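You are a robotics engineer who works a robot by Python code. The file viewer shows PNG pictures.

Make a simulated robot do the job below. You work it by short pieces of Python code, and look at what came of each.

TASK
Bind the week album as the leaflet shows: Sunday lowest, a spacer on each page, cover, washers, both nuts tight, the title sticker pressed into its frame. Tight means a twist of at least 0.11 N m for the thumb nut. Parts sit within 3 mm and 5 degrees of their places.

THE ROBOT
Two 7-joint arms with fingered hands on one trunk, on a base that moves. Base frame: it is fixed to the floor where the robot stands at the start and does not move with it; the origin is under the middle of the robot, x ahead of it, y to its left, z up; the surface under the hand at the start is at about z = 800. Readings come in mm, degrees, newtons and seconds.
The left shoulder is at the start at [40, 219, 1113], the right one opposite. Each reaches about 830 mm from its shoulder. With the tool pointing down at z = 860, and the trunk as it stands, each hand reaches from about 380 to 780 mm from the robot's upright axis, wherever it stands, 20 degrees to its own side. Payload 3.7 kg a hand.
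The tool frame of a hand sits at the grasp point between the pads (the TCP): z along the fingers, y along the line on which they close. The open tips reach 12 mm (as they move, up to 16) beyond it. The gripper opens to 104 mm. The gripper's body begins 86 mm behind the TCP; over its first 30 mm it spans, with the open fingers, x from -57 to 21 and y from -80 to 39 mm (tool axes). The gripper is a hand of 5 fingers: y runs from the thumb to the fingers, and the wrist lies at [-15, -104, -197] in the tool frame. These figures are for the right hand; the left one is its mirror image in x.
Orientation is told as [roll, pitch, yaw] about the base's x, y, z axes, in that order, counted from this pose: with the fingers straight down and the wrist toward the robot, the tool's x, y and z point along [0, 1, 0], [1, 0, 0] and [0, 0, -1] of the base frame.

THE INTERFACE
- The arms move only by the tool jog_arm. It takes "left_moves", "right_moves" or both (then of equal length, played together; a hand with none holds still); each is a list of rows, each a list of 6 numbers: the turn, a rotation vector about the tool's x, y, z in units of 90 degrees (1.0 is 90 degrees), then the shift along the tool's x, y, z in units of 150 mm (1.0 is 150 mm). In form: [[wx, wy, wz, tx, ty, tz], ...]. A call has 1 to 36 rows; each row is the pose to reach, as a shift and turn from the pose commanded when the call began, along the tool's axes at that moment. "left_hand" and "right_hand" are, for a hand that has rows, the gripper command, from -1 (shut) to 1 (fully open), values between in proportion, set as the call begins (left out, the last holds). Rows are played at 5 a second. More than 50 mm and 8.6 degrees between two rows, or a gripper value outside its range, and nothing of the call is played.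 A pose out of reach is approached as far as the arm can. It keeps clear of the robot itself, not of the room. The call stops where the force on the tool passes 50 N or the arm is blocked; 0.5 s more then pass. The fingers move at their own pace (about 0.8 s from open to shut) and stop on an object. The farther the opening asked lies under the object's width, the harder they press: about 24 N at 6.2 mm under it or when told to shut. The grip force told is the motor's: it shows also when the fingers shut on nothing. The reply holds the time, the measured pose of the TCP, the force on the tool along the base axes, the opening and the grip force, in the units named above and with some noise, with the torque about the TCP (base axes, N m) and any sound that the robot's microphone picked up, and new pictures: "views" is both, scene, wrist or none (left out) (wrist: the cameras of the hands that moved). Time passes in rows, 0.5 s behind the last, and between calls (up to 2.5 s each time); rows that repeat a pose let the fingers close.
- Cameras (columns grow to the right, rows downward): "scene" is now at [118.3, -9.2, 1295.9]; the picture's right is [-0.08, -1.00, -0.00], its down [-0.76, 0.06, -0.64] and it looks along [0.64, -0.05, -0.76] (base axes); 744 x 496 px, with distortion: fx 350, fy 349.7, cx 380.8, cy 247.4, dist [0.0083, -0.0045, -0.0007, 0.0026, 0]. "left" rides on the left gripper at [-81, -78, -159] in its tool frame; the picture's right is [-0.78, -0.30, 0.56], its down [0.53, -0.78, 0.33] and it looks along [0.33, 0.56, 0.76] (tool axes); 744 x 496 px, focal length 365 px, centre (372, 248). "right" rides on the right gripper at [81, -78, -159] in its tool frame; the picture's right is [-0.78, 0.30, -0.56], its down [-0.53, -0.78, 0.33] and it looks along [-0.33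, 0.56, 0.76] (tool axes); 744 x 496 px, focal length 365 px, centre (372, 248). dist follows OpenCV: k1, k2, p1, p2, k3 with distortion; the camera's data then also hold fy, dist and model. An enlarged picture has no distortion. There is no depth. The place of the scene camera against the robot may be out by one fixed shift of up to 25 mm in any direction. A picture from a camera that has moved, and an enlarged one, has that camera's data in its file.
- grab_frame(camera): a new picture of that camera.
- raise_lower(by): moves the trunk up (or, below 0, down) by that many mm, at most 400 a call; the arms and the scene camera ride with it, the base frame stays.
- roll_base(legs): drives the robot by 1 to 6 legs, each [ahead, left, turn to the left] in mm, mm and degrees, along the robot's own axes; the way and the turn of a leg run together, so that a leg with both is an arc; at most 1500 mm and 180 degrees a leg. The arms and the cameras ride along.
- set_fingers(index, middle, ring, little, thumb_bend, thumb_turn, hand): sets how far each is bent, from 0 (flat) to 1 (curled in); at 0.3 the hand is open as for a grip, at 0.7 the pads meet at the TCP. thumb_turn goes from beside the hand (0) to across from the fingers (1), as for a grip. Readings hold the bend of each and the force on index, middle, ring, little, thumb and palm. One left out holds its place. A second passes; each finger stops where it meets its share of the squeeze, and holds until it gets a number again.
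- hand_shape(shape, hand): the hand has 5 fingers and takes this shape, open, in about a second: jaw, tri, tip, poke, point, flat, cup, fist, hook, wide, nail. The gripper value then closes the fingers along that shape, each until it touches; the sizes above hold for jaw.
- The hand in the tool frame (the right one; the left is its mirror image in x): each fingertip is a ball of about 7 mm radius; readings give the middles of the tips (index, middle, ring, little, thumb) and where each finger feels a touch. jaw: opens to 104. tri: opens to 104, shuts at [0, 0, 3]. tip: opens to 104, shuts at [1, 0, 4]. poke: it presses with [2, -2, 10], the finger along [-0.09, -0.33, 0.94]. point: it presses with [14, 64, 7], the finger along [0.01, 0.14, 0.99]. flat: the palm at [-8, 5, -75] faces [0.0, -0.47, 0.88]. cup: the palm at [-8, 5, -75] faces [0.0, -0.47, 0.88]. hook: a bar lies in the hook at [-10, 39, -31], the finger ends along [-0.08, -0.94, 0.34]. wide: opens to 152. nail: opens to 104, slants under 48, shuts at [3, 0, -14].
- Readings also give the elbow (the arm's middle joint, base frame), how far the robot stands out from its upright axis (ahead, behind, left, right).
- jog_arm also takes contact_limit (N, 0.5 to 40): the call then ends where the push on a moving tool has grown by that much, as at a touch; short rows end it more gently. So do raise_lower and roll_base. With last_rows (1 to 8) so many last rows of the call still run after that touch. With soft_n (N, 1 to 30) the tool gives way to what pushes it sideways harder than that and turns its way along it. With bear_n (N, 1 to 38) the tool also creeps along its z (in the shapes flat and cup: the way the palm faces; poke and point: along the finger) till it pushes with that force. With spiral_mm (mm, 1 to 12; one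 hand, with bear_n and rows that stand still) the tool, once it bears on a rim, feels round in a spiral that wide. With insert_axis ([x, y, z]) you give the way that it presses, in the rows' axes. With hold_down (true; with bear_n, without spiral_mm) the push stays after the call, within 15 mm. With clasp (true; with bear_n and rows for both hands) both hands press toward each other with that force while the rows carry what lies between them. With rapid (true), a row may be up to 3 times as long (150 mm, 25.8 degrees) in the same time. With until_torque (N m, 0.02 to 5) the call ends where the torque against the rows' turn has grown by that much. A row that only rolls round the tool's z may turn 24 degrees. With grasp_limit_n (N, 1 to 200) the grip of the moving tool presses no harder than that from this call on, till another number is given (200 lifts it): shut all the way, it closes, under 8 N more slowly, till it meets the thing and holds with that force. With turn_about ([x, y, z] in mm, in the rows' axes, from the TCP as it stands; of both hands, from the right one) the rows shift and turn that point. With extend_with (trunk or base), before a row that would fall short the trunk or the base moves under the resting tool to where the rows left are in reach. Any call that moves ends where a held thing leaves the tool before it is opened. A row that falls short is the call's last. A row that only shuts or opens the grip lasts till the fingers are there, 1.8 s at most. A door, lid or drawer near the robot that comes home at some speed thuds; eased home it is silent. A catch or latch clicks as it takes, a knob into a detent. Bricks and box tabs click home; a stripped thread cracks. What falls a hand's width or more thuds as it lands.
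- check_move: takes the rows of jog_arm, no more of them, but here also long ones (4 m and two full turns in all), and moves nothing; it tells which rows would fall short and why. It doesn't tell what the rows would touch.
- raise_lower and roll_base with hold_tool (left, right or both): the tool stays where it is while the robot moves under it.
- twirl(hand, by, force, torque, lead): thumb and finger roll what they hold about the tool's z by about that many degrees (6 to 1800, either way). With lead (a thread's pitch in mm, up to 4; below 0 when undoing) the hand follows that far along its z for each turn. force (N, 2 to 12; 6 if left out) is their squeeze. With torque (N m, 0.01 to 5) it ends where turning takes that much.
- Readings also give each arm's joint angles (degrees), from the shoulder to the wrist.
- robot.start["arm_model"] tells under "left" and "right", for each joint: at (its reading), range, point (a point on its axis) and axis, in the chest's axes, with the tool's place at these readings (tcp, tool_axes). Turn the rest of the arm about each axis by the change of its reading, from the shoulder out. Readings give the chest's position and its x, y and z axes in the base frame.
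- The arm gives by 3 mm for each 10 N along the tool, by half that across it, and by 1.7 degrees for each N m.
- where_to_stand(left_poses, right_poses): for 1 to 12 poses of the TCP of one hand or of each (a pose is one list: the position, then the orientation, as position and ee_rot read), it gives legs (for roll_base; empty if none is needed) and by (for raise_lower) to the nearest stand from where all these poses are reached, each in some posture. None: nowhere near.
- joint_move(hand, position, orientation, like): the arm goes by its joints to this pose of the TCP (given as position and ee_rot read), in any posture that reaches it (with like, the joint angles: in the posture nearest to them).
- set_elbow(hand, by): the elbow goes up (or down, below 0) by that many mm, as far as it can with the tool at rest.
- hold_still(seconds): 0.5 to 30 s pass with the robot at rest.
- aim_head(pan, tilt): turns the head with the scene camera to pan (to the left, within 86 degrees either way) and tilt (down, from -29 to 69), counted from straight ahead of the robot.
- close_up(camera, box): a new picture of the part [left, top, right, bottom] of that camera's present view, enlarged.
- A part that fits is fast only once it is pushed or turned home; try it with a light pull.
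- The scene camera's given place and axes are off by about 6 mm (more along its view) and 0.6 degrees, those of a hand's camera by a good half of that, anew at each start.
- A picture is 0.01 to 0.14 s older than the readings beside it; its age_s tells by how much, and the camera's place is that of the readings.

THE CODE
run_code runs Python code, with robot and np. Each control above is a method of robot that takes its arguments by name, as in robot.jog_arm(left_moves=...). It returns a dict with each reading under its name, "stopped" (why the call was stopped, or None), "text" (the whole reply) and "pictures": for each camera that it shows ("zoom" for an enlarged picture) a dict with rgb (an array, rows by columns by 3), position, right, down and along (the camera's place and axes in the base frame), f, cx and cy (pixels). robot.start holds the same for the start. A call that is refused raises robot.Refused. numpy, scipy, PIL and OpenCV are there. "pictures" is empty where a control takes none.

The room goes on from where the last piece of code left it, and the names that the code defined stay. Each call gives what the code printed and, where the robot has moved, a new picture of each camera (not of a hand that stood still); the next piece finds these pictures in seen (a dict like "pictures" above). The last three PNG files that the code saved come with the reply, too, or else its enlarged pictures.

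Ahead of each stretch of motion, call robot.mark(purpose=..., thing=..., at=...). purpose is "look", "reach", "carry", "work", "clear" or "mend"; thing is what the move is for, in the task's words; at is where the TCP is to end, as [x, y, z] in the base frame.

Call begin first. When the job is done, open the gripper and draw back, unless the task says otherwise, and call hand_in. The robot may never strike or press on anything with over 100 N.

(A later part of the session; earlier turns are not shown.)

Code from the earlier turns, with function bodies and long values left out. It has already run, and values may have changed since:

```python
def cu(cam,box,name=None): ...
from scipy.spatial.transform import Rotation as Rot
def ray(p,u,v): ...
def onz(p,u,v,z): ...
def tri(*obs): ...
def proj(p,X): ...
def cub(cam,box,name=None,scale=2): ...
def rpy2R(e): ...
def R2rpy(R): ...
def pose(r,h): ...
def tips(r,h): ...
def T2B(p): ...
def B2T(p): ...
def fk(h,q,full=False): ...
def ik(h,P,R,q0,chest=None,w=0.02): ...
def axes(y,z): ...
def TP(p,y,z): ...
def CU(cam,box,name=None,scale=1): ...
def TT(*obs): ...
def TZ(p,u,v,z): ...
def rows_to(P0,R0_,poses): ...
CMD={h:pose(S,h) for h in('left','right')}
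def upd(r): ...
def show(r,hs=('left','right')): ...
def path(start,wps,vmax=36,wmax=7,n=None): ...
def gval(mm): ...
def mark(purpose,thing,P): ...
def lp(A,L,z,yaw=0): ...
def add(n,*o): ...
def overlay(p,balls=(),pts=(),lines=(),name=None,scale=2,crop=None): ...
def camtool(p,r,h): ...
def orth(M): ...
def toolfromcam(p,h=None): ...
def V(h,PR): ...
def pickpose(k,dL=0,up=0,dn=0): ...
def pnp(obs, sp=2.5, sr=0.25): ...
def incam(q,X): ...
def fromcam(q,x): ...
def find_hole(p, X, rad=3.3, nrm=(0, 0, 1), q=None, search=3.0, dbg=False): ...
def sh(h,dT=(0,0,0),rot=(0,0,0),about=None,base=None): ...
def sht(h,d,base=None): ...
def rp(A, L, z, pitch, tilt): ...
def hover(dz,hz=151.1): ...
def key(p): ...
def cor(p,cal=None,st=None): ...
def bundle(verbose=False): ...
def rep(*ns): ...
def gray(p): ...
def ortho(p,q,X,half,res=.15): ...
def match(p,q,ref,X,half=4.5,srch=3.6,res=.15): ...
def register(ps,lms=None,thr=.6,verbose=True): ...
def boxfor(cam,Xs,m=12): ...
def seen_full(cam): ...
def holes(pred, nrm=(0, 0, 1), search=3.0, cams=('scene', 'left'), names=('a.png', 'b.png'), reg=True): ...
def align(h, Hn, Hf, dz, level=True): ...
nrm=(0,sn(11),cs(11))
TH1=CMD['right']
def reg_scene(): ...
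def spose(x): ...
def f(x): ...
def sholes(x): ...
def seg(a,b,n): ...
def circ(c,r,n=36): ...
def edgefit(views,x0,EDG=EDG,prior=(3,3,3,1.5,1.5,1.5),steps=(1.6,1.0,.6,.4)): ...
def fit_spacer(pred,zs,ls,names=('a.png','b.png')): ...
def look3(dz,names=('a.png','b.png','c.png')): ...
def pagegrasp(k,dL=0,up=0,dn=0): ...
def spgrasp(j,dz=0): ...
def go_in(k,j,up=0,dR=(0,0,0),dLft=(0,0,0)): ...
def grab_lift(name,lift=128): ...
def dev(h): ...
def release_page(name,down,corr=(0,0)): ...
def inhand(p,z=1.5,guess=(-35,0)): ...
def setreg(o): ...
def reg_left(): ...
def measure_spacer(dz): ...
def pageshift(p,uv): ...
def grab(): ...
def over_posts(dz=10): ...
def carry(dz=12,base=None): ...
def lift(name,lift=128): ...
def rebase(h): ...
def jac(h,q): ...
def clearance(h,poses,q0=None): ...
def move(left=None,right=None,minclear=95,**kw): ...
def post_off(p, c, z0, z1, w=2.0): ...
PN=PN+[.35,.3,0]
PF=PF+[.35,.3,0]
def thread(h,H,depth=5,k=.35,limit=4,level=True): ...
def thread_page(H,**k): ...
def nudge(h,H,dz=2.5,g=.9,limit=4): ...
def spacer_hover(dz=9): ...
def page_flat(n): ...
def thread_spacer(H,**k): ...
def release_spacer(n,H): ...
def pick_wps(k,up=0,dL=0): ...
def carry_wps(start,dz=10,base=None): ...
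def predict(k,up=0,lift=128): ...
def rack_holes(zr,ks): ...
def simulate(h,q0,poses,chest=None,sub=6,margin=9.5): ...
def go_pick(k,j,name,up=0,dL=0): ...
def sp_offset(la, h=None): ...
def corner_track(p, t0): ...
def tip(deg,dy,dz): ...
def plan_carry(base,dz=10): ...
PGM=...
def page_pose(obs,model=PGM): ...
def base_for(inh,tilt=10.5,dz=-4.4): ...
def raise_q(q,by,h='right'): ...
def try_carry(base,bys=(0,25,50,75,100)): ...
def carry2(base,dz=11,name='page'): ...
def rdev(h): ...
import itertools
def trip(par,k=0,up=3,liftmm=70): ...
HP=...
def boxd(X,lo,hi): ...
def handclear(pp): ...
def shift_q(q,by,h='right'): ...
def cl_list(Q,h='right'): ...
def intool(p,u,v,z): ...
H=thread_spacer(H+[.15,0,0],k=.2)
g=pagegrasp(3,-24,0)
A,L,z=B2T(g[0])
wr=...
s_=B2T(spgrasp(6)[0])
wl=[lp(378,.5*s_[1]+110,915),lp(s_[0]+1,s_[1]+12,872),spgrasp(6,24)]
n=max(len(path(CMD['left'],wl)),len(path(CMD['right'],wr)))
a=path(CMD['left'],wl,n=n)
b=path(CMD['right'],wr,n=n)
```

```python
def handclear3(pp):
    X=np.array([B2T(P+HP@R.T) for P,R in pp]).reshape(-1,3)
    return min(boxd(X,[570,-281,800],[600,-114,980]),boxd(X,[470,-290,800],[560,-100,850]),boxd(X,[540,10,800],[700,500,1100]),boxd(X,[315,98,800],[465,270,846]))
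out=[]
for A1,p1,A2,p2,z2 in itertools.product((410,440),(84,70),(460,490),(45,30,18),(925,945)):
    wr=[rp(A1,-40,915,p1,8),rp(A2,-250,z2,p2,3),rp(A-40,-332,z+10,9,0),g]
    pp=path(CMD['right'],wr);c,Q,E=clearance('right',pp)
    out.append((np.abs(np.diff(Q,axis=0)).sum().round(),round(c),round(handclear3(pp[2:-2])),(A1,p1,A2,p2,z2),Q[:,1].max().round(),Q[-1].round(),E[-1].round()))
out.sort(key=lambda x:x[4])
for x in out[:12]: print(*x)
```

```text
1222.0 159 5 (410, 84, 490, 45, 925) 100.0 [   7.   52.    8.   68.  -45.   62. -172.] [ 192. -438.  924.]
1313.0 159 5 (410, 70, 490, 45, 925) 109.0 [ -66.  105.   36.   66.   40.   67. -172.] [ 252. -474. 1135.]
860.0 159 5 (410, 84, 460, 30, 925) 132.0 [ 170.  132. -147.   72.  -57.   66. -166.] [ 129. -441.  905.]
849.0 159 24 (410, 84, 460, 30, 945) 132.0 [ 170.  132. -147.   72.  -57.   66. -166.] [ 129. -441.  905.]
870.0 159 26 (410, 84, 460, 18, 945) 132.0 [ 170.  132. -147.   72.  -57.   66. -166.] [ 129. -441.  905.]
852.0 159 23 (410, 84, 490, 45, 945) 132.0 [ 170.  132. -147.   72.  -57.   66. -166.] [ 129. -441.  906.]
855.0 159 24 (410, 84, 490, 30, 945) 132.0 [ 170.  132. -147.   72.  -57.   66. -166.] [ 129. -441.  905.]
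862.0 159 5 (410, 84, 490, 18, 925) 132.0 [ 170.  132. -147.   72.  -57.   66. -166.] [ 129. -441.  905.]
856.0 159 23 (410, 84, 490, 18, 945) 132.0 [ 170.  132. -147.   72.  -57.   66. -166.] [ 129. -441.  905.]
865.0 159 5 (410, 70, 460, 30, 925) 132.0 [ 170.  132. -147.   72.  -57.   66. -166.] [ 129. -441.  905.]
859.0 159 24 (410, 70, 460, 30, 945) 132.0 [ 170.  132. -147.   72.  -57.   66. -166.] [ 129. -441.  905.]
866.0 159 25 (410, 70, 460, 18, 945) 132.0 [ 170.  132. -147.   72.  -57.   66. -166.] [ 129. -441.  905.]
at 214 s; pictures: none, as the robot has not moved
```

```python
w1=[rp(400,-45,915,82,8)];w2=[rp(450,-255,945,34,3),rp(A-42,-332,z+12,9,0),g]
pa=path(CMD['right'],w1);c1,Q1,E1=clearance('right',pa);pb=path(w1[-1],w2)
for by in (-50,-70,-90,-110):
    q=shift_q(Q1[-1],by);c,Q,E=clearance('right',pb,q);print(by,round(c),Q[:,1].max().round(),np.abs(np.diff(np.vstack([Q1,q,Q]),axis=0)).sum().round(),Q[-1].round(),E[-1].round(),handclear3(pb[:-2]))
    if Q[:,1].max()<68 and c>105: break
mark('reach','Monday page and spacer',pagegrasp(3)[0])
r=move(left=[lp(383,150,912)],right=w1,lg=25,quiet=True);print(r['stopped'],r['right_joint angles'],B2T(r['right_elbow']))
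r=upd(robot.set_elbow(hand='right',by=by));print(r['stopped'],r['right_joint angles'],B2T(r['right_elbow']))
wl=[lp(374,-20,912),lp(s_[0]+1,s_[1]+12,872),spgrasp(6,24)]
n=max(len(path(CMD['left'],wl)),len(path(CMD['right'],w2)));a=path(CMD['left'],wl,n=n);b=path(CMD['right'],w2,n=n)
gap=[max(B2T(x[0])[1]-45-B2T(y[0])[1]-11,B2T(y[0])[0]-B2T(x[0])[0]-160) for x,y in zip(a,b)];print('gap',np.round(gap))
c,Q,E=clearance('right',b);print(c,Q[:,1].max(),Q[-1].round(),E[-1].round())
t=robot.check_move(left_moves=rows_to(*CMD['left'],a),right_moves=rows_to(*CMD['right'],b))['text'];print(t.split('\n')[0])
if min(gap)>25 and 'every row' in t and Q[:,1].max()<80 and c>95:
    r=move(left=wl,right=w2,views='both')
    reg_scene();ra=CU('right',[180,220,440,400],'a.png');la=CU('left',[320,225,560,405],'b.png');zs=CU('scene',[485,135,665,255],'c.png')
    print(sp_offset(la),dev('right'),dev('left'))
```

```text
-50 122 79.0 690.0 [  13.   38.   27.   68.  -71.   75. -163.] [ 210. -382.  878.] 26.21600461217714
-70 121 70.0 652.0 [  14.   38.   27.   68.  -72.   76. -163.] [ 211. -381.  877.] 26.21600461217714
-90 120 63.0 635.0 [  14.   38.   27.   68.  -72.   76. -163.] [ 211. -380.  877.] 26.21600461217714
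None [31.0, 72.9, -39.6, 131.6, -90.2, 51.3, -33.2] [ 228.38 -477.91 1030.8 ]
None [13.2, 58.4, -14.6, 131.5, -95.9, 68.4, -34.2] [ 212.43 -448.76  951.7 ]
gap [139. 140. 140. 139. 137. 135. 132. 129. 124. 117. 108.  92.  56.  58.  66.]
120.47179857839613 65.83608534996493 [  13.   38.   28.   69.  -72.   76. -163.] [ 211. -381.  876.]
every row is in reach
t 220.8 stopped None chest [1.7, -3.5, 1112.8]
left T [ 361.38 -224.6   845.1 ] err [ 2.28 -1.02  0.2 ] [-0.2 -0.4 -0.1] F [-0.13 -0.75  0.5 ] M [-0.    0.01 -0.01] gap 26.5 gf 0.0 [0.1, 0.1, 0.0, 0.0, 0.0, 0.0]
   q [78.0, -20.1, -91.2, 71.4, 87.0, -52.7, -15.3] elb [ 295.  167. 1053.] tips [[0.0, 19.3, 3.5], [10.0, -3.9, -47.1], [24.8, -7.4, -55.6], [37.5, -7.3, -61.0], [-0.6, -21.2, 3.2]]
right T [ 589.04 -296.32  903.3 ] err [ 4.05  1.33 -2.91] [-0.2   0.4  -0.27] F [ 0.27  0.99 -0.3 ] M [-0.03 -0.01  0.  ] gap 10.3 gf 0.0 [0.0, 0.0, 0.1, 0.1, 0.0, 0.0]
   q [11.6, 40.4, 23.2, 68.9, -67.8, 71.6, -163.4] elb [ 203. -393.  886.] tips [[9.3, 10.9, 4.1], [-9.5, 12.4, 3.4], [-25.3, -6.6, -56.6], [-36.1, -7.8, -61.9], [-0.1, -11.4, 3.3]]
scene reg [ 0.02  0.11 -0.01 -0.01  0.   -0.  ] {'c1': 0.2, 'c2': 0.1}
(array([ 0.14, -2.47]), np.float64(24.978517090867285), np.float32(9.377937)) [ 0.35  1.93 -3.01] [-1.22 -2.32  1.1 ]
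at 221 s; pictures: scene, right, left, a.png, b.png, c.png
```

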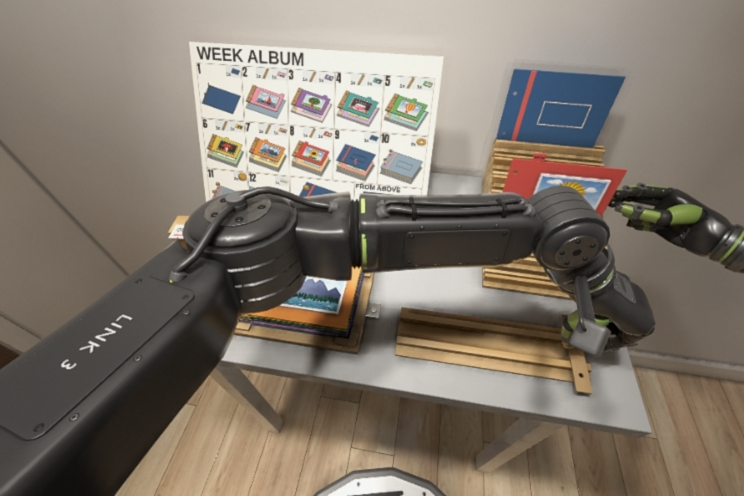

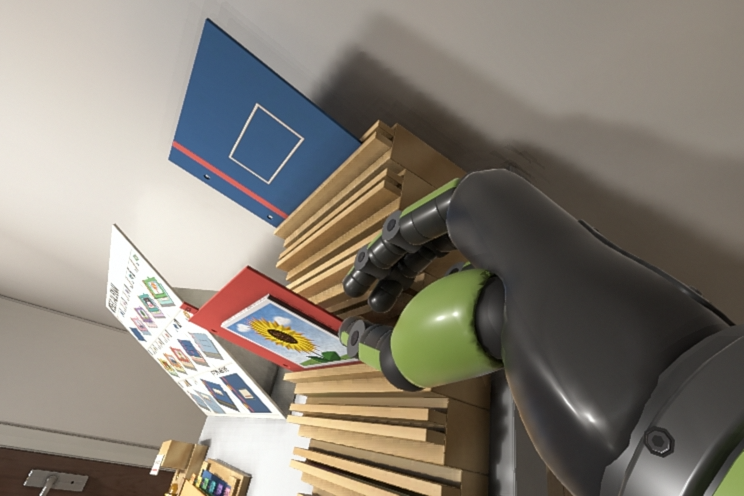

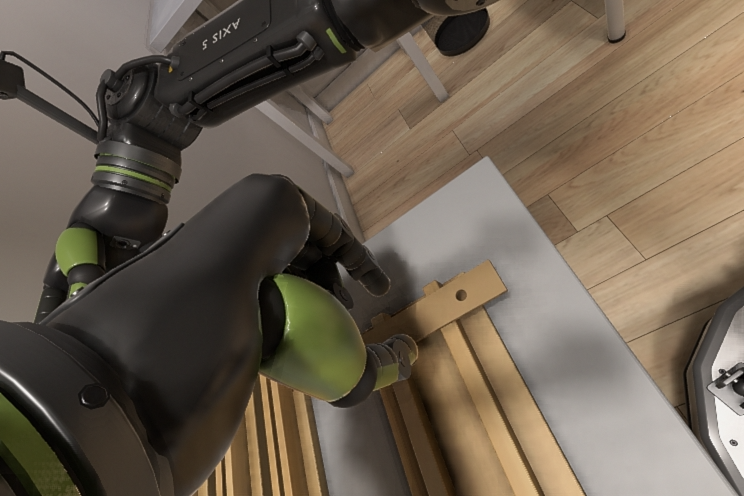

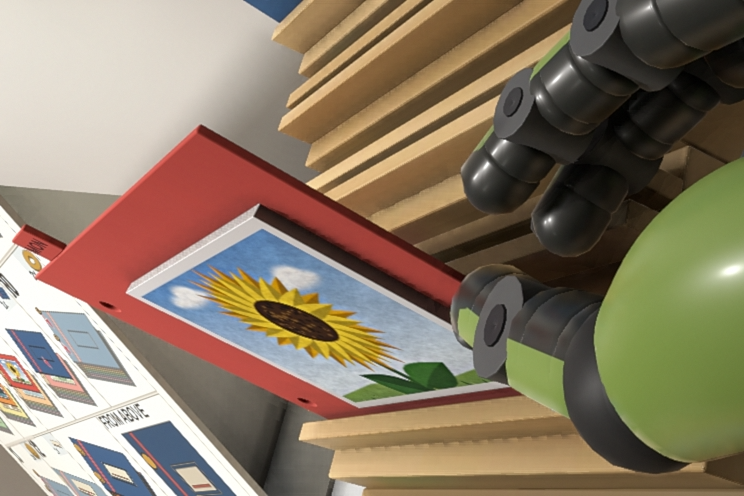

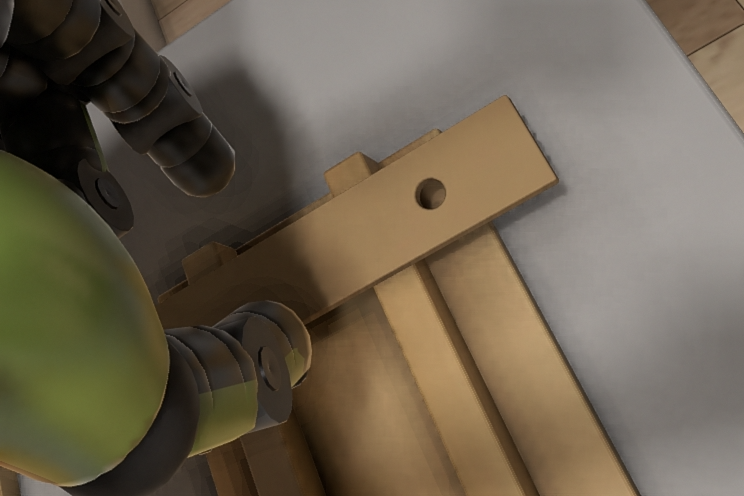

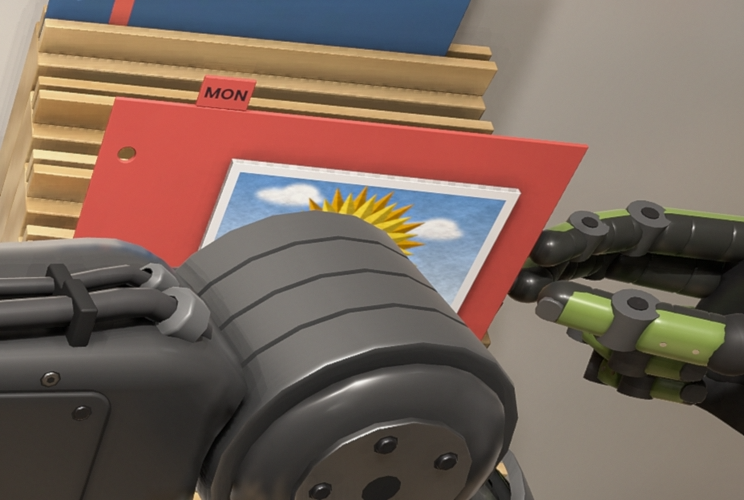

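```python
Pc,Rc=toolfromcam(ra);print(B2T(Pc))
for o in [((zs,588,146),(ra,198,129)),((zs,520,193),(ra,253,218)),((zs,127,153),(ra,110,306))]:
    X,e=TT(*o);print(X,e,Rc.T@(T2B(X)-Pc))
cr=CU('right',[130,5,475,235],'a.png');cs_=CU('scene',[485,58,640,162],'b.png')
```

```text
[ 586.33 -295.24  905.01]
[ 591.76 -278.01  964.99] [0.35 0.35] [60.1  -3.7  17.24]
[ 585.43 -262.14  946.49] [0.42 0.42] [40.86 -7.3  33.08]
[ 590.82 -122.86  943.88] [0.26 0.26] [ 38.98  -2.47 172.39]
at 221 s; pictures: a.png, b.png
```

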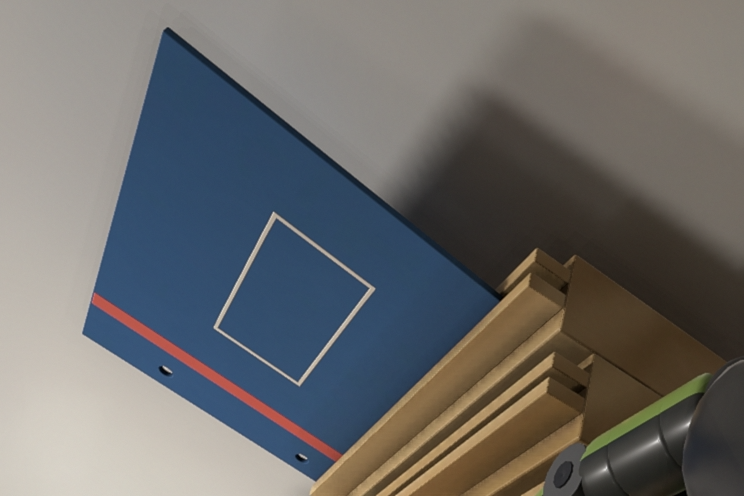

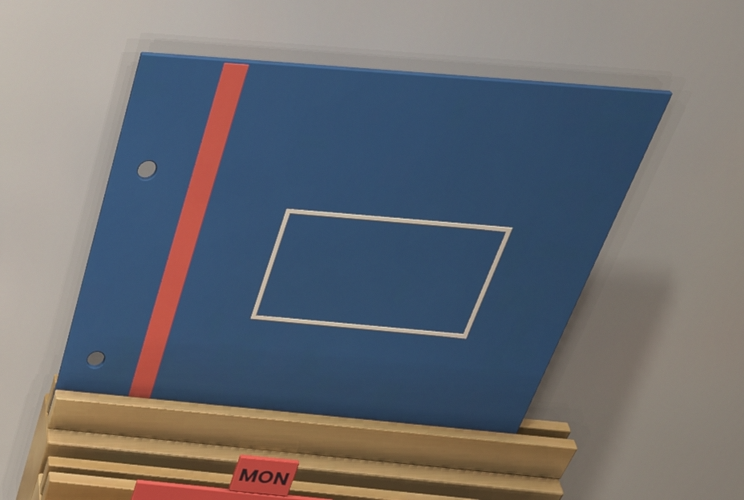

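```python
CV={n:TT((cs_,*a),(cr,*b)) for n,a,b in [('TR',(672,94),(165,31)),('TL',(141,55),(83,333)),('hf',(147,169),(166,370)),('hn',(96,358),(301,458)),('fTL',(287,208),(214,328)),('fTR',(513,227),(274,211)),('fBR',(467,338),(376,289)),('fBL',(251,318),(300,386))]}
for n in CV: print(n,*CV[n])
tR=sht('right',(1.5,-2,21.5));tL=sh('left',(.7,2.0,-1.2),base=spgrasp(6))
r=move(left=[tL],right=[tR],vmax=9,contact_limit=3,views='both',minclear=90)
ra=CU('right',[180,220,440,400],'a.png');la=CU('left',[320,225,560,405],'b.png')
print(sp_offset(la),dev('right'),dev('left'))
Pc,Rc=toolfromcam(ra);print(Rc.T@(T2B([591.8,-278,965])-Pc))
```

```text
TR [ 729.95 -274.51 1038.92] [0.13 0.13]
TL [ 732.88 -104.52 1039.46] [0.41 0.41]
hf [ 727.49 -116.3  1003.08] [0.25 0.25]
hn [ 716.87 -115.95  934.12] [0.06 0.06]
fTL [ 724.55 -166.83  993.78] [0.19 0.19]
fTR [ 723.4  -243.04  993.62] [0.16 0.16]
fBR [ 717.22 -243.    953.99] [0.33 0.33]
fBL [ 718.76 -166.79  954.34] [0.1 0.1]
t 222.6 stopped None chest [1.7, -3.4, 1112.8]
left T [ 361.54 -220.65  820.4 ] err [1.74 0.93 0.7 ] [-0.2 -0.4 -0.1] F [-0.66 -0.26  0.2 ] M [-0.01  0.04  0.  ] gap 26.5 gf 0.1 [0.1, 0.0, 0.1, 0.0, 0.1, 0.1]
   q [75.1, -19.7, -93.0, 70.6, 85.6, -51.0, -16.6] elb [ 290.  167. 1039.] tips [[0.0, 19.3, 3.5], [10.0, -3.9, -47.1], [24.8, -7.4, -55.6], [37.5, -7.3, -61.0], [-0.6, -21.2, 3.2]]
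right T [ 586.08 -274.91  905.9 ] err [ 2.86  1.24 -2.08] [-0.2   0.4  -0.27] F [ 0.54  0.75 -0.6 ] M [0.02 0.01 0.  ] gap 10.3 gf 0.1 [0.1, 0.0, 0.0, 0.0, 0.0, 0.1]
   q [10.0, 39.1, 22.5, 73.9, -68.8, 68.6, -160.7] elb [ 194. -391.  879.] tips [[9.3, 10.9, 4.1], [-9.5, 12.4, 3.4], [-25.3, -6.6, -56.6], [-36.1, -7.8, -61.9], [-0.1, -11.4, 3.3]]
(array([-0.12,  0.1 ]), np.float64(-0.9426565009923706), np.float32(8.1554575)) [-0.84  1.84 -2.18] [-1.76 -0.37  1.6 ]
[57.67 -0.48 -2.95]
at 223 s; pictures: scene, right, left, a.png, b.png
```

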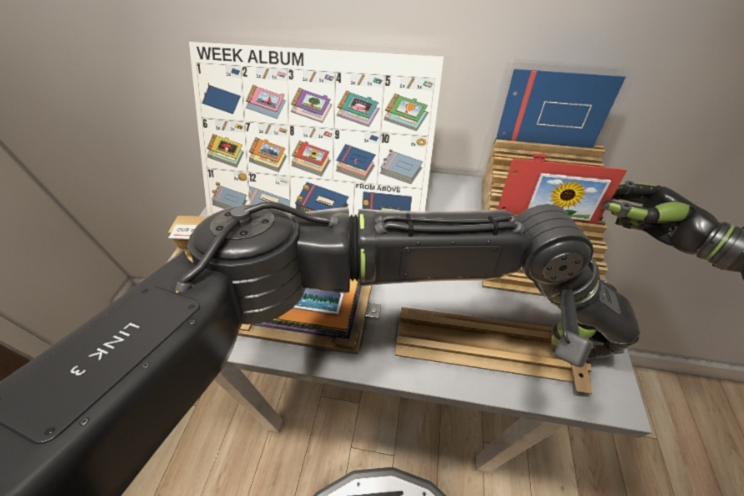

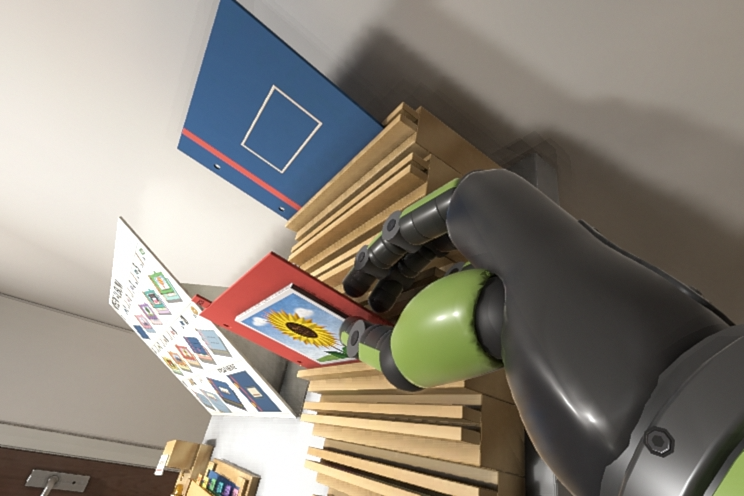

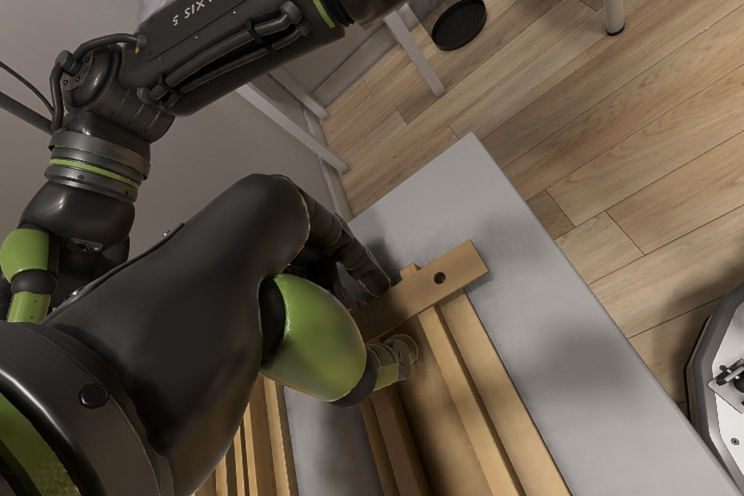

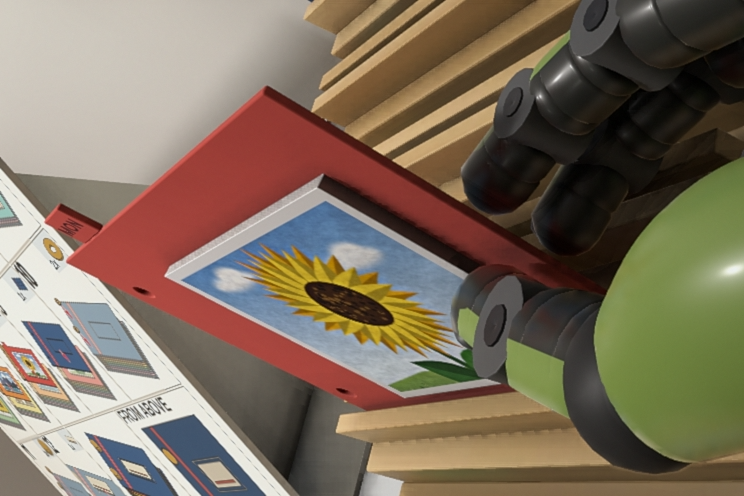

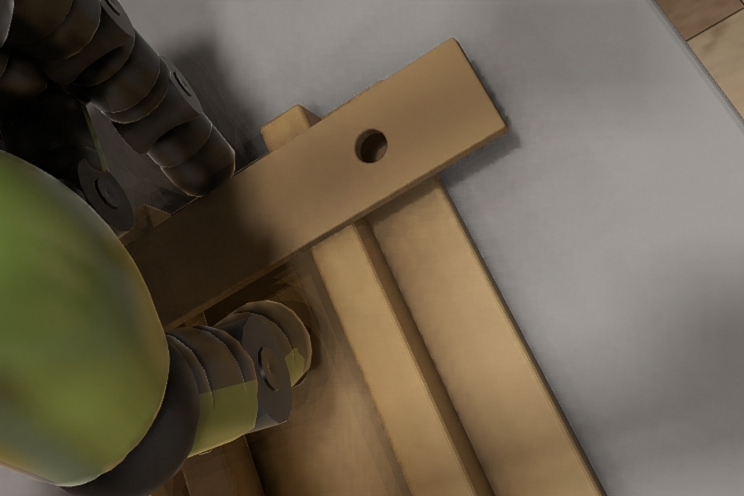

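```python
r=move(left=[sh('left',(0,0,.8))]*3,right=[sht('right',(0,0,2))]*3,raw=True,lg=0,rg=0)
w=r['left_fingertips'][0][1]-r['left_fingertips'][4][1]
ok=r['right_finger_gap']<6 and 27<w<34 and r['right_finger forces'][4]>5 and r['left_finger forces'][4]>3
print(ok,w)
if ok:
    r=lift('Monday page',70);print(r['stopped'],B2T(r['right_position']),B2T(r['right_elbow']),r['right_finger forces'],r['left_finger forces'])
    zs=CU('scene',[480,75,700,222],'a.png');ra=CU('right',[180,220,440,400],'b.png')
```

```text
t 223.7 stopped None chest [1.5, -3.3, 1112.8]
left T [ 361.52 -220.55  820.7 ] err [1.72 1.03 0.2 ] [-0.2 -0.5 -0.1] F [-0.58 -0.14  0.2 ] M [0.01 0.02 0.01] gap 19.9 gf 8.0 [5.9, 0.0, 0.0, 0.0, 5.9, 0.0]
   q [75.2, -19.6, -93.0, 70.6, 85.6, -51.0, -16.6] elb [ 290.  167. 1039.] tips [[0.3, 14.4, 2.2], [9.0, -4.2, -50.0], [25.4, -6.8, -57.9], [36.0, -7.9, -64.2], [0.3, -14.5, 1.6]]
right T [ 585.99 -274.53  907.5 ] err [ 2.76 -0.38 -0.48] [-0.2   0.4  -0.27] F [-0.97 -0.65  0.2 ] M [ 0.01  0.02 -0.02] gap 0.1 gf 16.2 [5.0, 3.6, 0.0, 0.1, 9.8, 0.0]
   q [10.0, 38.9, 22.4, 74.2, -68.9, 68.4, -160.6] elb [ 196. -388.  878.] tips [[8.9, 6.0, 4.5], [-9.5, 5.8, 2.9], [-25.0, -7.6, -57.0], [-36.4, -8.0, -63.4], [0.7, -6.2, 3.0]]
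  >> left_touch: [[-0.1, 9.7, 3.1], -, -, -, [0.5, -10.2, 3.3]]
  >> right_touch: [[7.5, 0.7, 3.9], [-9.0, 1.2, 3.4], -, -, [1.1, -0.8, 1.8]]
True 28.9
None [ 598.43 -274.89  977.1 ] [ 216.54 -404.83  903.4 ] [7.6, 7.0, 0.0, 0.1, 14.5, 0.0] [6.6, 0.0, 0.1, 0.0, 6.6, 0.0]
at 226 s; pictures: scene, right, left, a.png, b.png
```

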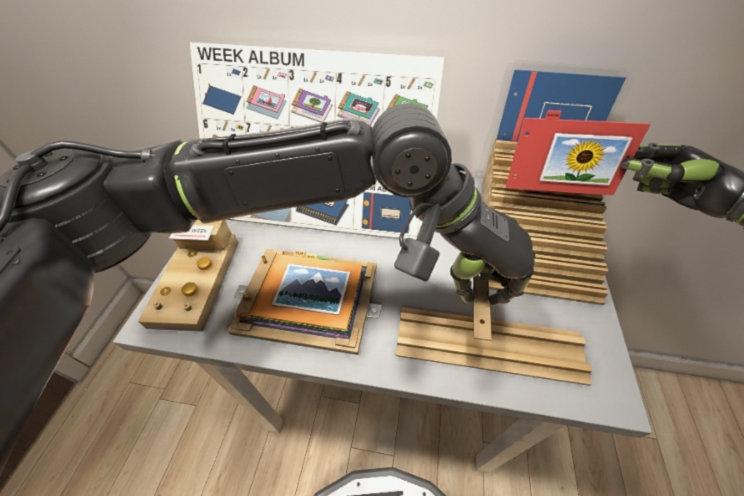

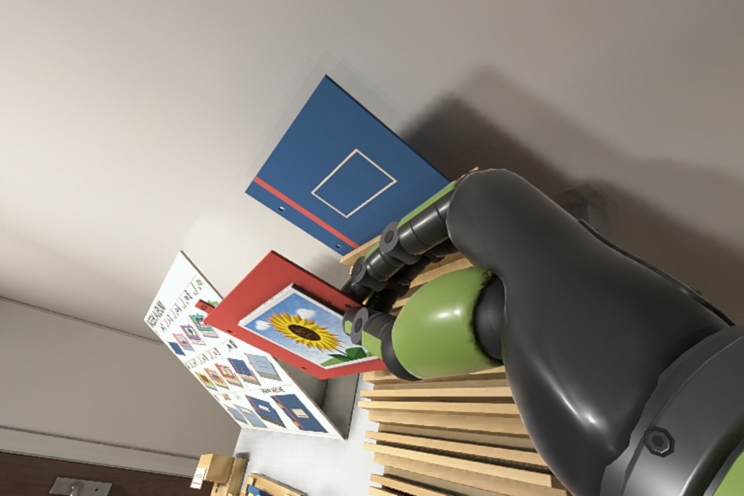

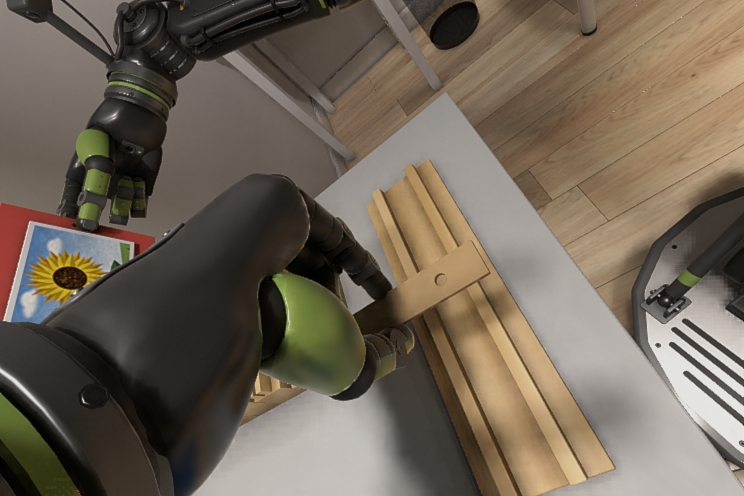

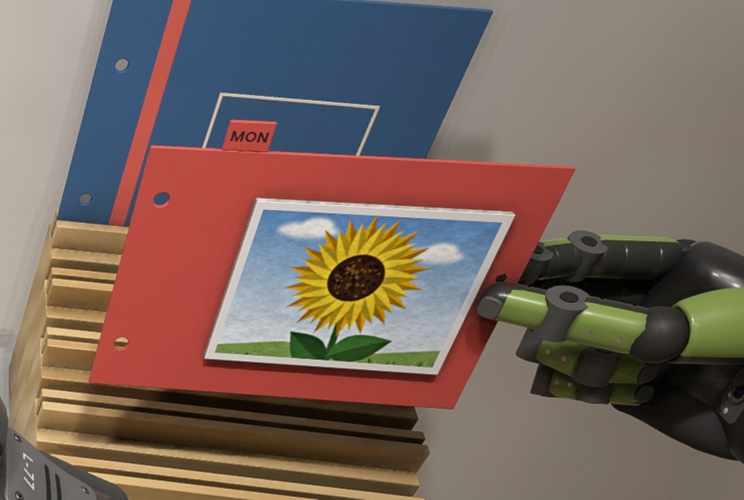

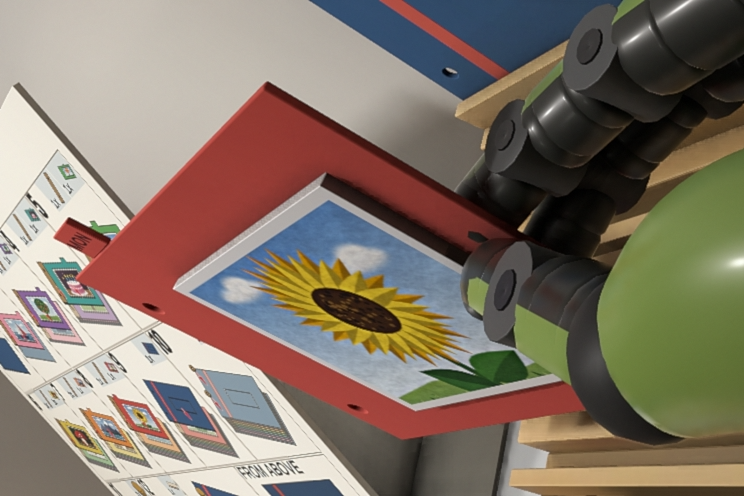

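```python
obs=[(zs,'TL',150,147),(zs,'TR',575,169),(zs,'BR',454,409),(zs,'BL',90,383),(zs,'hf',162,199),(zs,'hn',122,343),
     (ra,'TR',265,86),(ra,'TL',77,279),(ra,'BL',402,439),(ra,'hf',153,308),(ra,'hn',357,408)]
inh=page_pose(obs);print(inh[0],np.degrees(Rot.from_matrix(inh[1]).as_rotvec()))
base=base_for(inh);print(B2T(base[0]),B2T(TH1[0]),B2T(np.degrees(Rot.from_matrix(base[1]@TH1[1].T).as_rotvec())))
mid=sh('right',(18,-95,112),base=base)
for AA,zz,pp_ in itertools.product((490,510),(975,990),(42,30)):
    b=path(CMD['right'],[rp(AA,-200,zz,pp_,2),mid]);c,Q,E=clearance('right',b)
    X=np.array([B2T(P+R@(inh[0]+inh[1]@np.array(PGM[n]))) for P,R in b for n in('TL','BL','TR','BR')])
    print(AA,zz,pp_,round(c),Q[-1].round(),E[-1].round(),Q[:,1].max().round(),X[:,2].min().round(),boxd(X,[548,10,800],[700,500,1100]).round())
```

```text
res 2.1 [-4.09  2.49 -3.5   0.85  0.22  1.25 -0.5   1.29 -1.48]
[ -4.13  -4.01 152.45] [90.85 -0.81  1.16]
[386.94 107.24 884.07] [386.05 109.15 882.63] [-1.37  0.    0.6 ]
490 975 42 159 [ 46.  50. -30. 129. -91.  83. -11.] [ 306. -393.  977.] 72.0 917.0 35.0
490 975 30 158 [ 44.  48. -28. 129. -92.  85. -11.] [ 305. -386.  967.] 66.0 917.0 41.0
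490 990 42 160 [ 47.  51. -32. 129. -91.  82. -11.] [ 306. -396.  981.] 75.0 919.0 35.0
490 990 30 159 [ 45.  49. -29. 129. -91.  84. -11.] [ 306. -390.  972.] 69.0 919.0 41.0
510 975 42 158 [ 45.  49. -30. 129. -91.  84. -11.] [ 306. -391.  974.] 69.0 917.0 22.0
510 975 30 158 [ 44.  47. -28. 129. -92.  86. -11.] [ 305. -385.  966.] 65.0 917.0 27.0
510 990 42 159 [ 46.  50. -31. 129. -91.  83. -11.] [ 306. -394.  978.] 71.0 919.0 22.0
510 990 30 159 [ 45.  48. -29. 129. -92.  84. -11.] [ 306. -389.  971.] 68.0 919.0 26.0
at 226 s; pictures: none, as the robot has not moved
```

```python
H=carry3(base,dz=12,name='Monday page',via=rp(485,-200,978,38,2))
```

```text
gap [133. 101.  61.  52.  67.  79.  89.  99. 107. 114. 120. 124. 125. 125.]
clear 160 [ 46.  49. -30. 129. -91.  83. -11.] [ 306. -392.  976.]
every row is in reach
None [46.3, 49.5, -30.2, 128.6, -90.6, 83.4, -11.2] [ 307.47 -392.75  976.9 ]
elbow by 15 clear 117 [  39.   37.  -52.  123. -118.   69.   -9.] [ 301. -336.  916.]
t 232.6 stopped None chest [2.0, 1.1, 1108.7]
right T [393.99 108.6  899.2 ] err [ 7.05  1.36 -1.27] [-0.12  0.18 -0.  ] F [0.07 0.12 0.2 ] M [-0.02  0.01  0.  ] gap 0.1 gf 16.0 [7.5, 7.1, 0.0, 0.0, 14.3, 0.1]
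   q [42.4, 35.8, -48.8, 124.8, -114.2, 74.7, -6.4] elb [ 316. -327.  924.] tips [[10.4, 5.5, 4.6], [-9.4, 5.9, 3.7], [-25.5, -3.9, -64.6], [-37.0, -4.6, -70.3], [0.7, -5.4, 2.5]]
  >> left_touch: [[-0.6, 11.4, 3.3], -, -, -, [0.3, -8.7, 3.2]]
  >> right_touch: [[10.4, 0.0, 4.2], [-9.6, 0.4, 2.6], -, -, [0.9, -0.6, 2.0]]
scene reg [-0.    0.08 -0.03 -0.01 -0.   -0.  ] {'c1': 0.3, 'c2': 0.1, 'c3': 0.1, 'jNL': 0.1}
left reg [ 0.43  0.43  0.04 -0.07 -0.11  0.06] {'screwL': 0.0, 'plNL': 0.2, 'plFL': 0.1, 'c1': 15.7, 'c2': 0.4, 'c3': 0.2, 'jNL': 0.4, 'pegR': 0.2, 'nn': 0.0, 'nf': 0.2, 'stNR': 0.1}
hole [360.93 258.59 869.06] [0.09 0.09]
hole [430.98 256.45 870.11] [0.18 0.18]
[[ 5.25  1.44  6.59]
 [ 5.27 -0.29  7.65]] [ 3.35  1.96 -1.37]
at 233 s; pictures: scene, right, left, a.png, b.png
```

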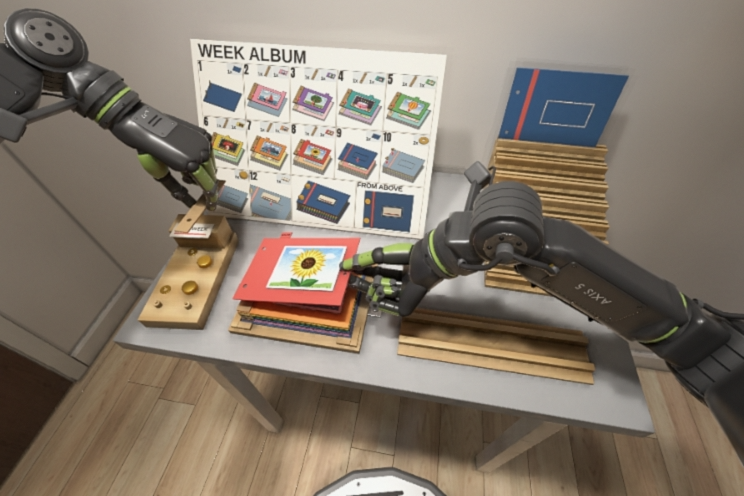

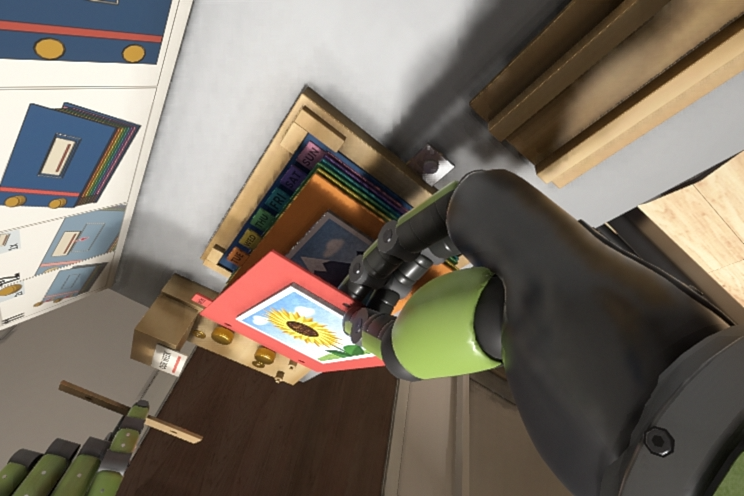

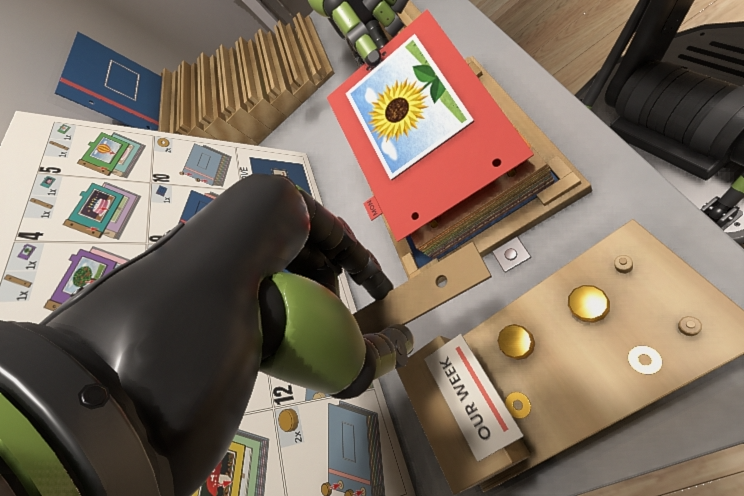

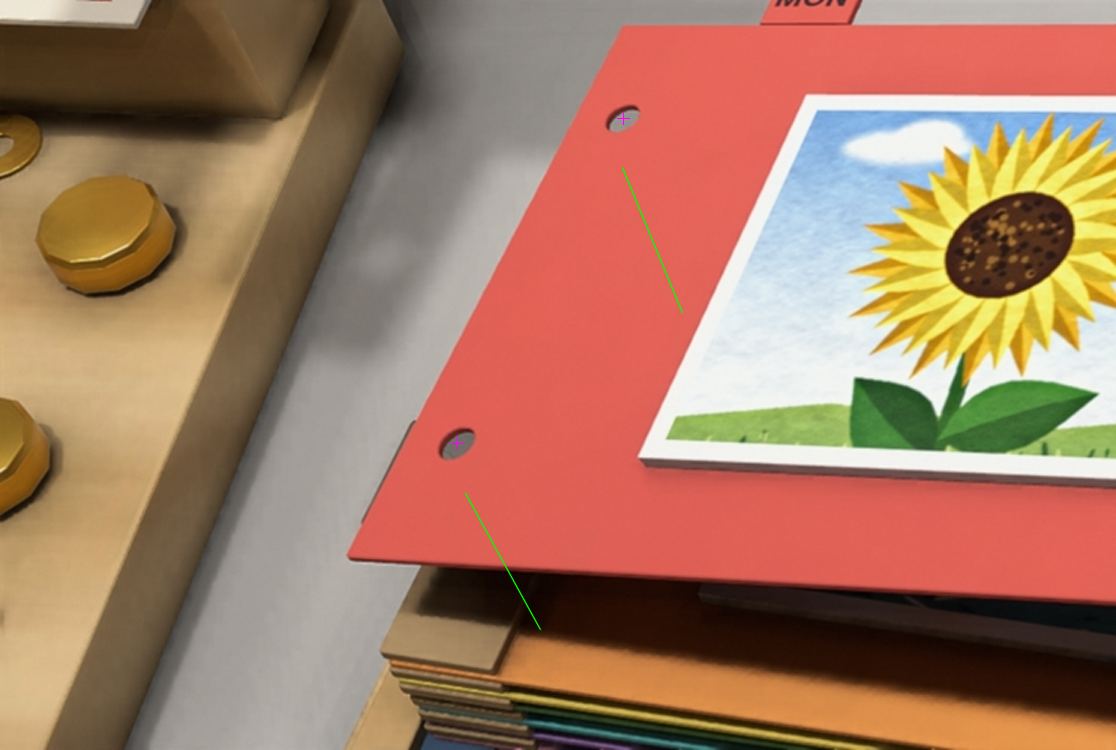

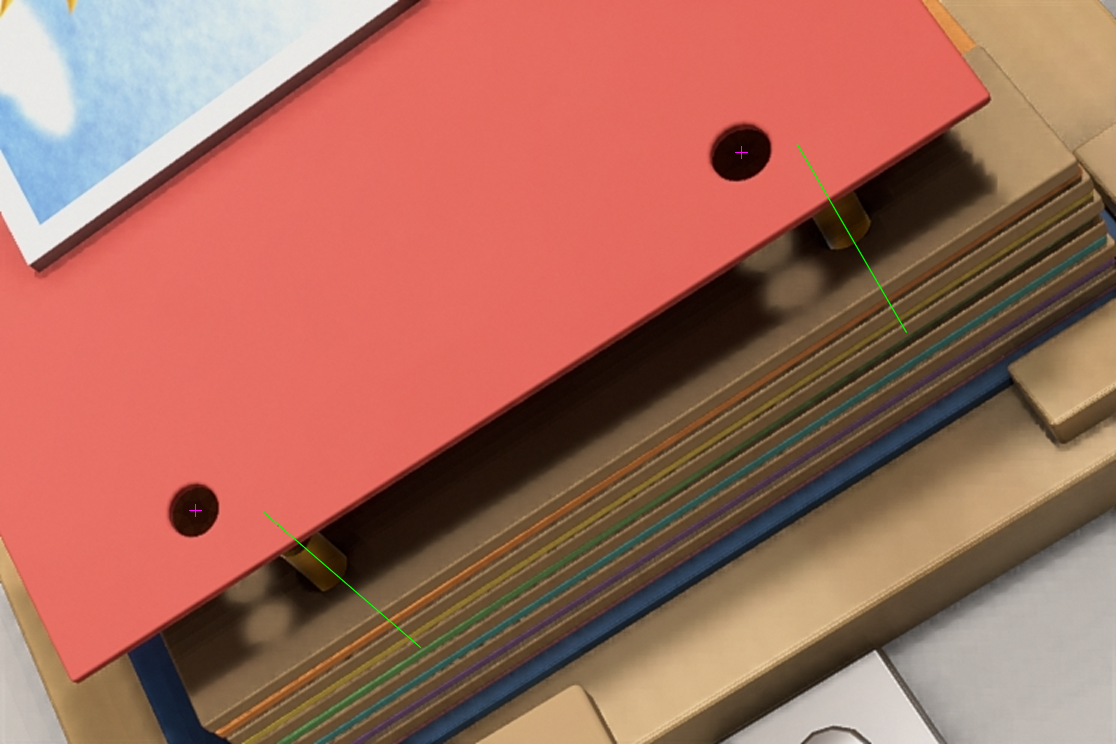

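```python
H=thread_page(H,k=0.3,depth=5)
```

```text
shift [-4.26  0.01  0.  ] yaw 1.42 pitch 0.86 len 70.09
None [392.95 108.66 887.5 ] [0.27 0.58 0.7 ] [ 312.19 -327.68  919.2 ]
scene reg [ 0.01  0.09 -0.02 -0.01 -0.   -0.  ] {'c1': 0.3, 'c2': 0.0, 'c3': 0.1, 'jNL': 0.1}
left reg [ 0.42  0.37  0.04 -0.08 -0.12  0.06] {'screwL': 0.0, 'plNL': 0.1, 'plFL': 0.1, 'c2': 0.7, 'c3': 0.2, 'jNL': 0.4, 'pegR': 0.3, 'nn': 0.1, 'nf': 0.2, 'stNR': 0.1}
hole [358.16 259.96 863.64] [0.23 0.23]
hole [428.14 258.96 863.76] [0.46 0.46]
[[2.47 2.81 1.17]
 [2.43 2.21 1.29]] [ 2.32  2.03 -0.56]
at 234 s; pictures: scene, right, a.png, b.png
```

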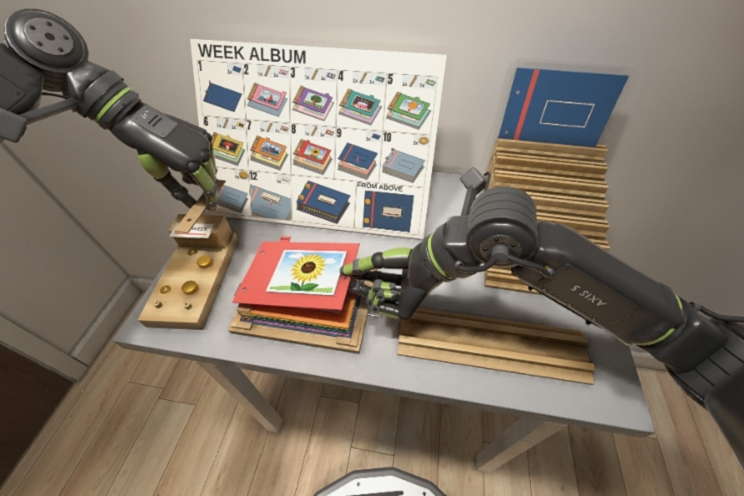

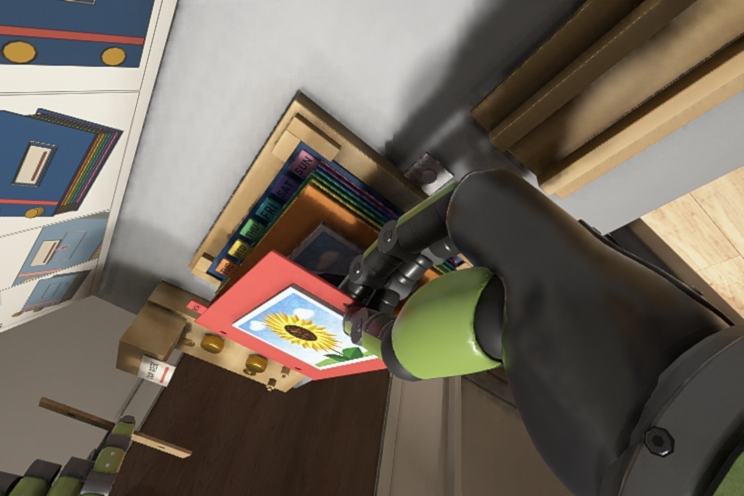

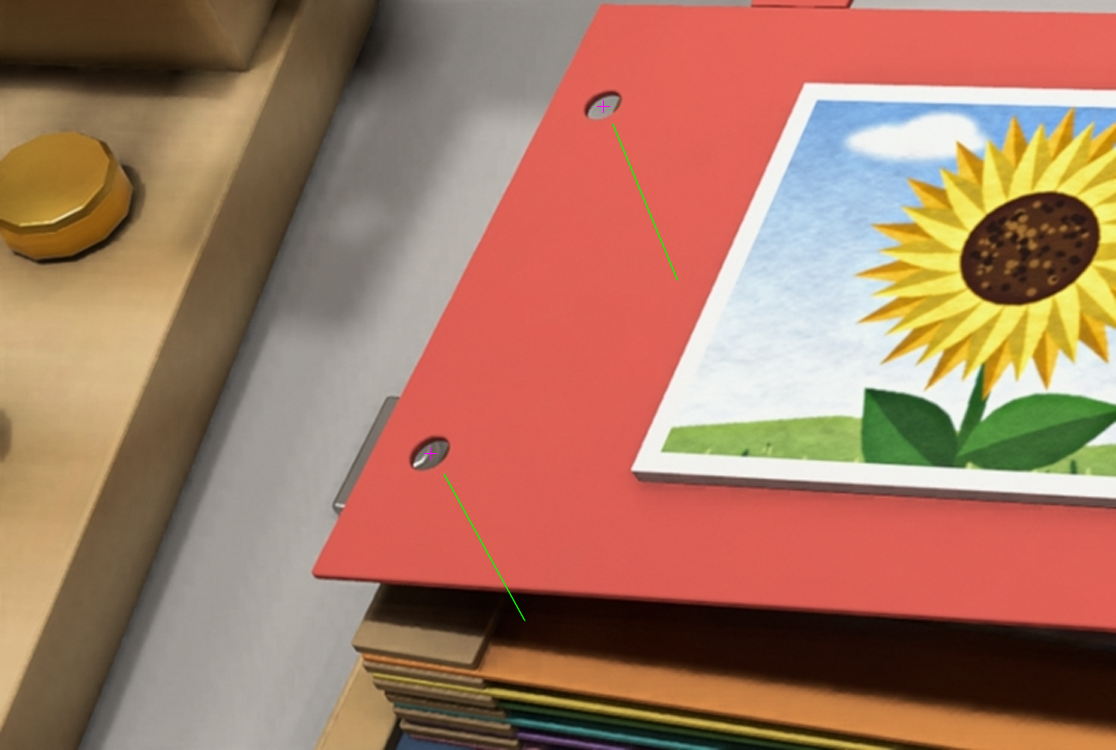

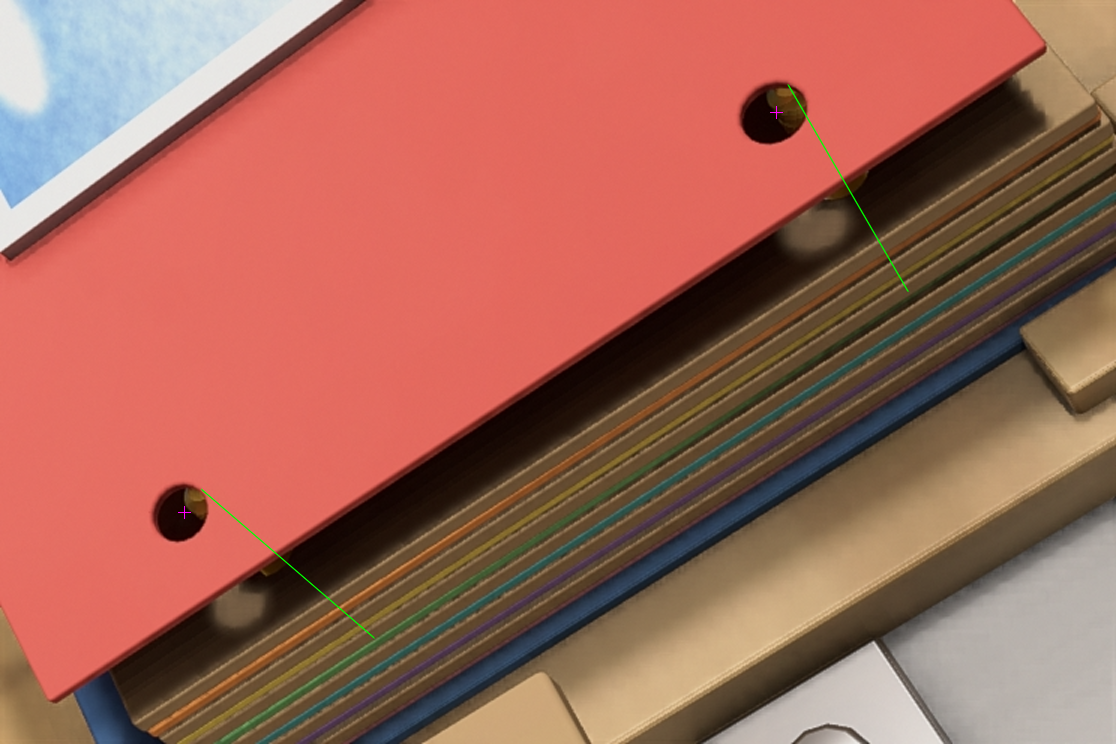

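```python
Hn=H.copy();Hn[:,1]-=.5
nudge('right',Hn,dz=1.5,g=.9)
H,P=holes([PN+[0,0,-3],PF+[0,0,-3]],nrm,search=5);print(H-[PN,PF],dev('right'))
```

```text
None [389.52 107.1  885.6 ] [-0.43  0.51  1.  ]
scene reg [ 0.01  0.08 -0.03 -0.01 -0.   -0.  ] {'c1': 0.3, 'c2': 0.1, 'c3': 0.0, 'jNL': 0.5}
left reg [ 0.55  0.43  0.1  -0.07 -0.14  0.07] {'screwL': 0.1, 'plNL': 0.1, 'plFL': 0.1, 'c1': 14.8, 'c2': 0.2, 'c3': 0.1, 'jNL': 0.3, 'pegR': 0.3, 'nn': 0.0, 'nf': 0.2, 'stNR': 0.2}
hole [355.01 257.28 856.52] [0.14 0.14]
hole [425.09 256.68 856.41] [0.17 0.17]
[[-0.67  0.13 -5.95]
 [-0.62 -0.07 -6.06]] [ 1.1   2.28 -0.96]
at 235 s; pictures: scene, a.png, b.png
```

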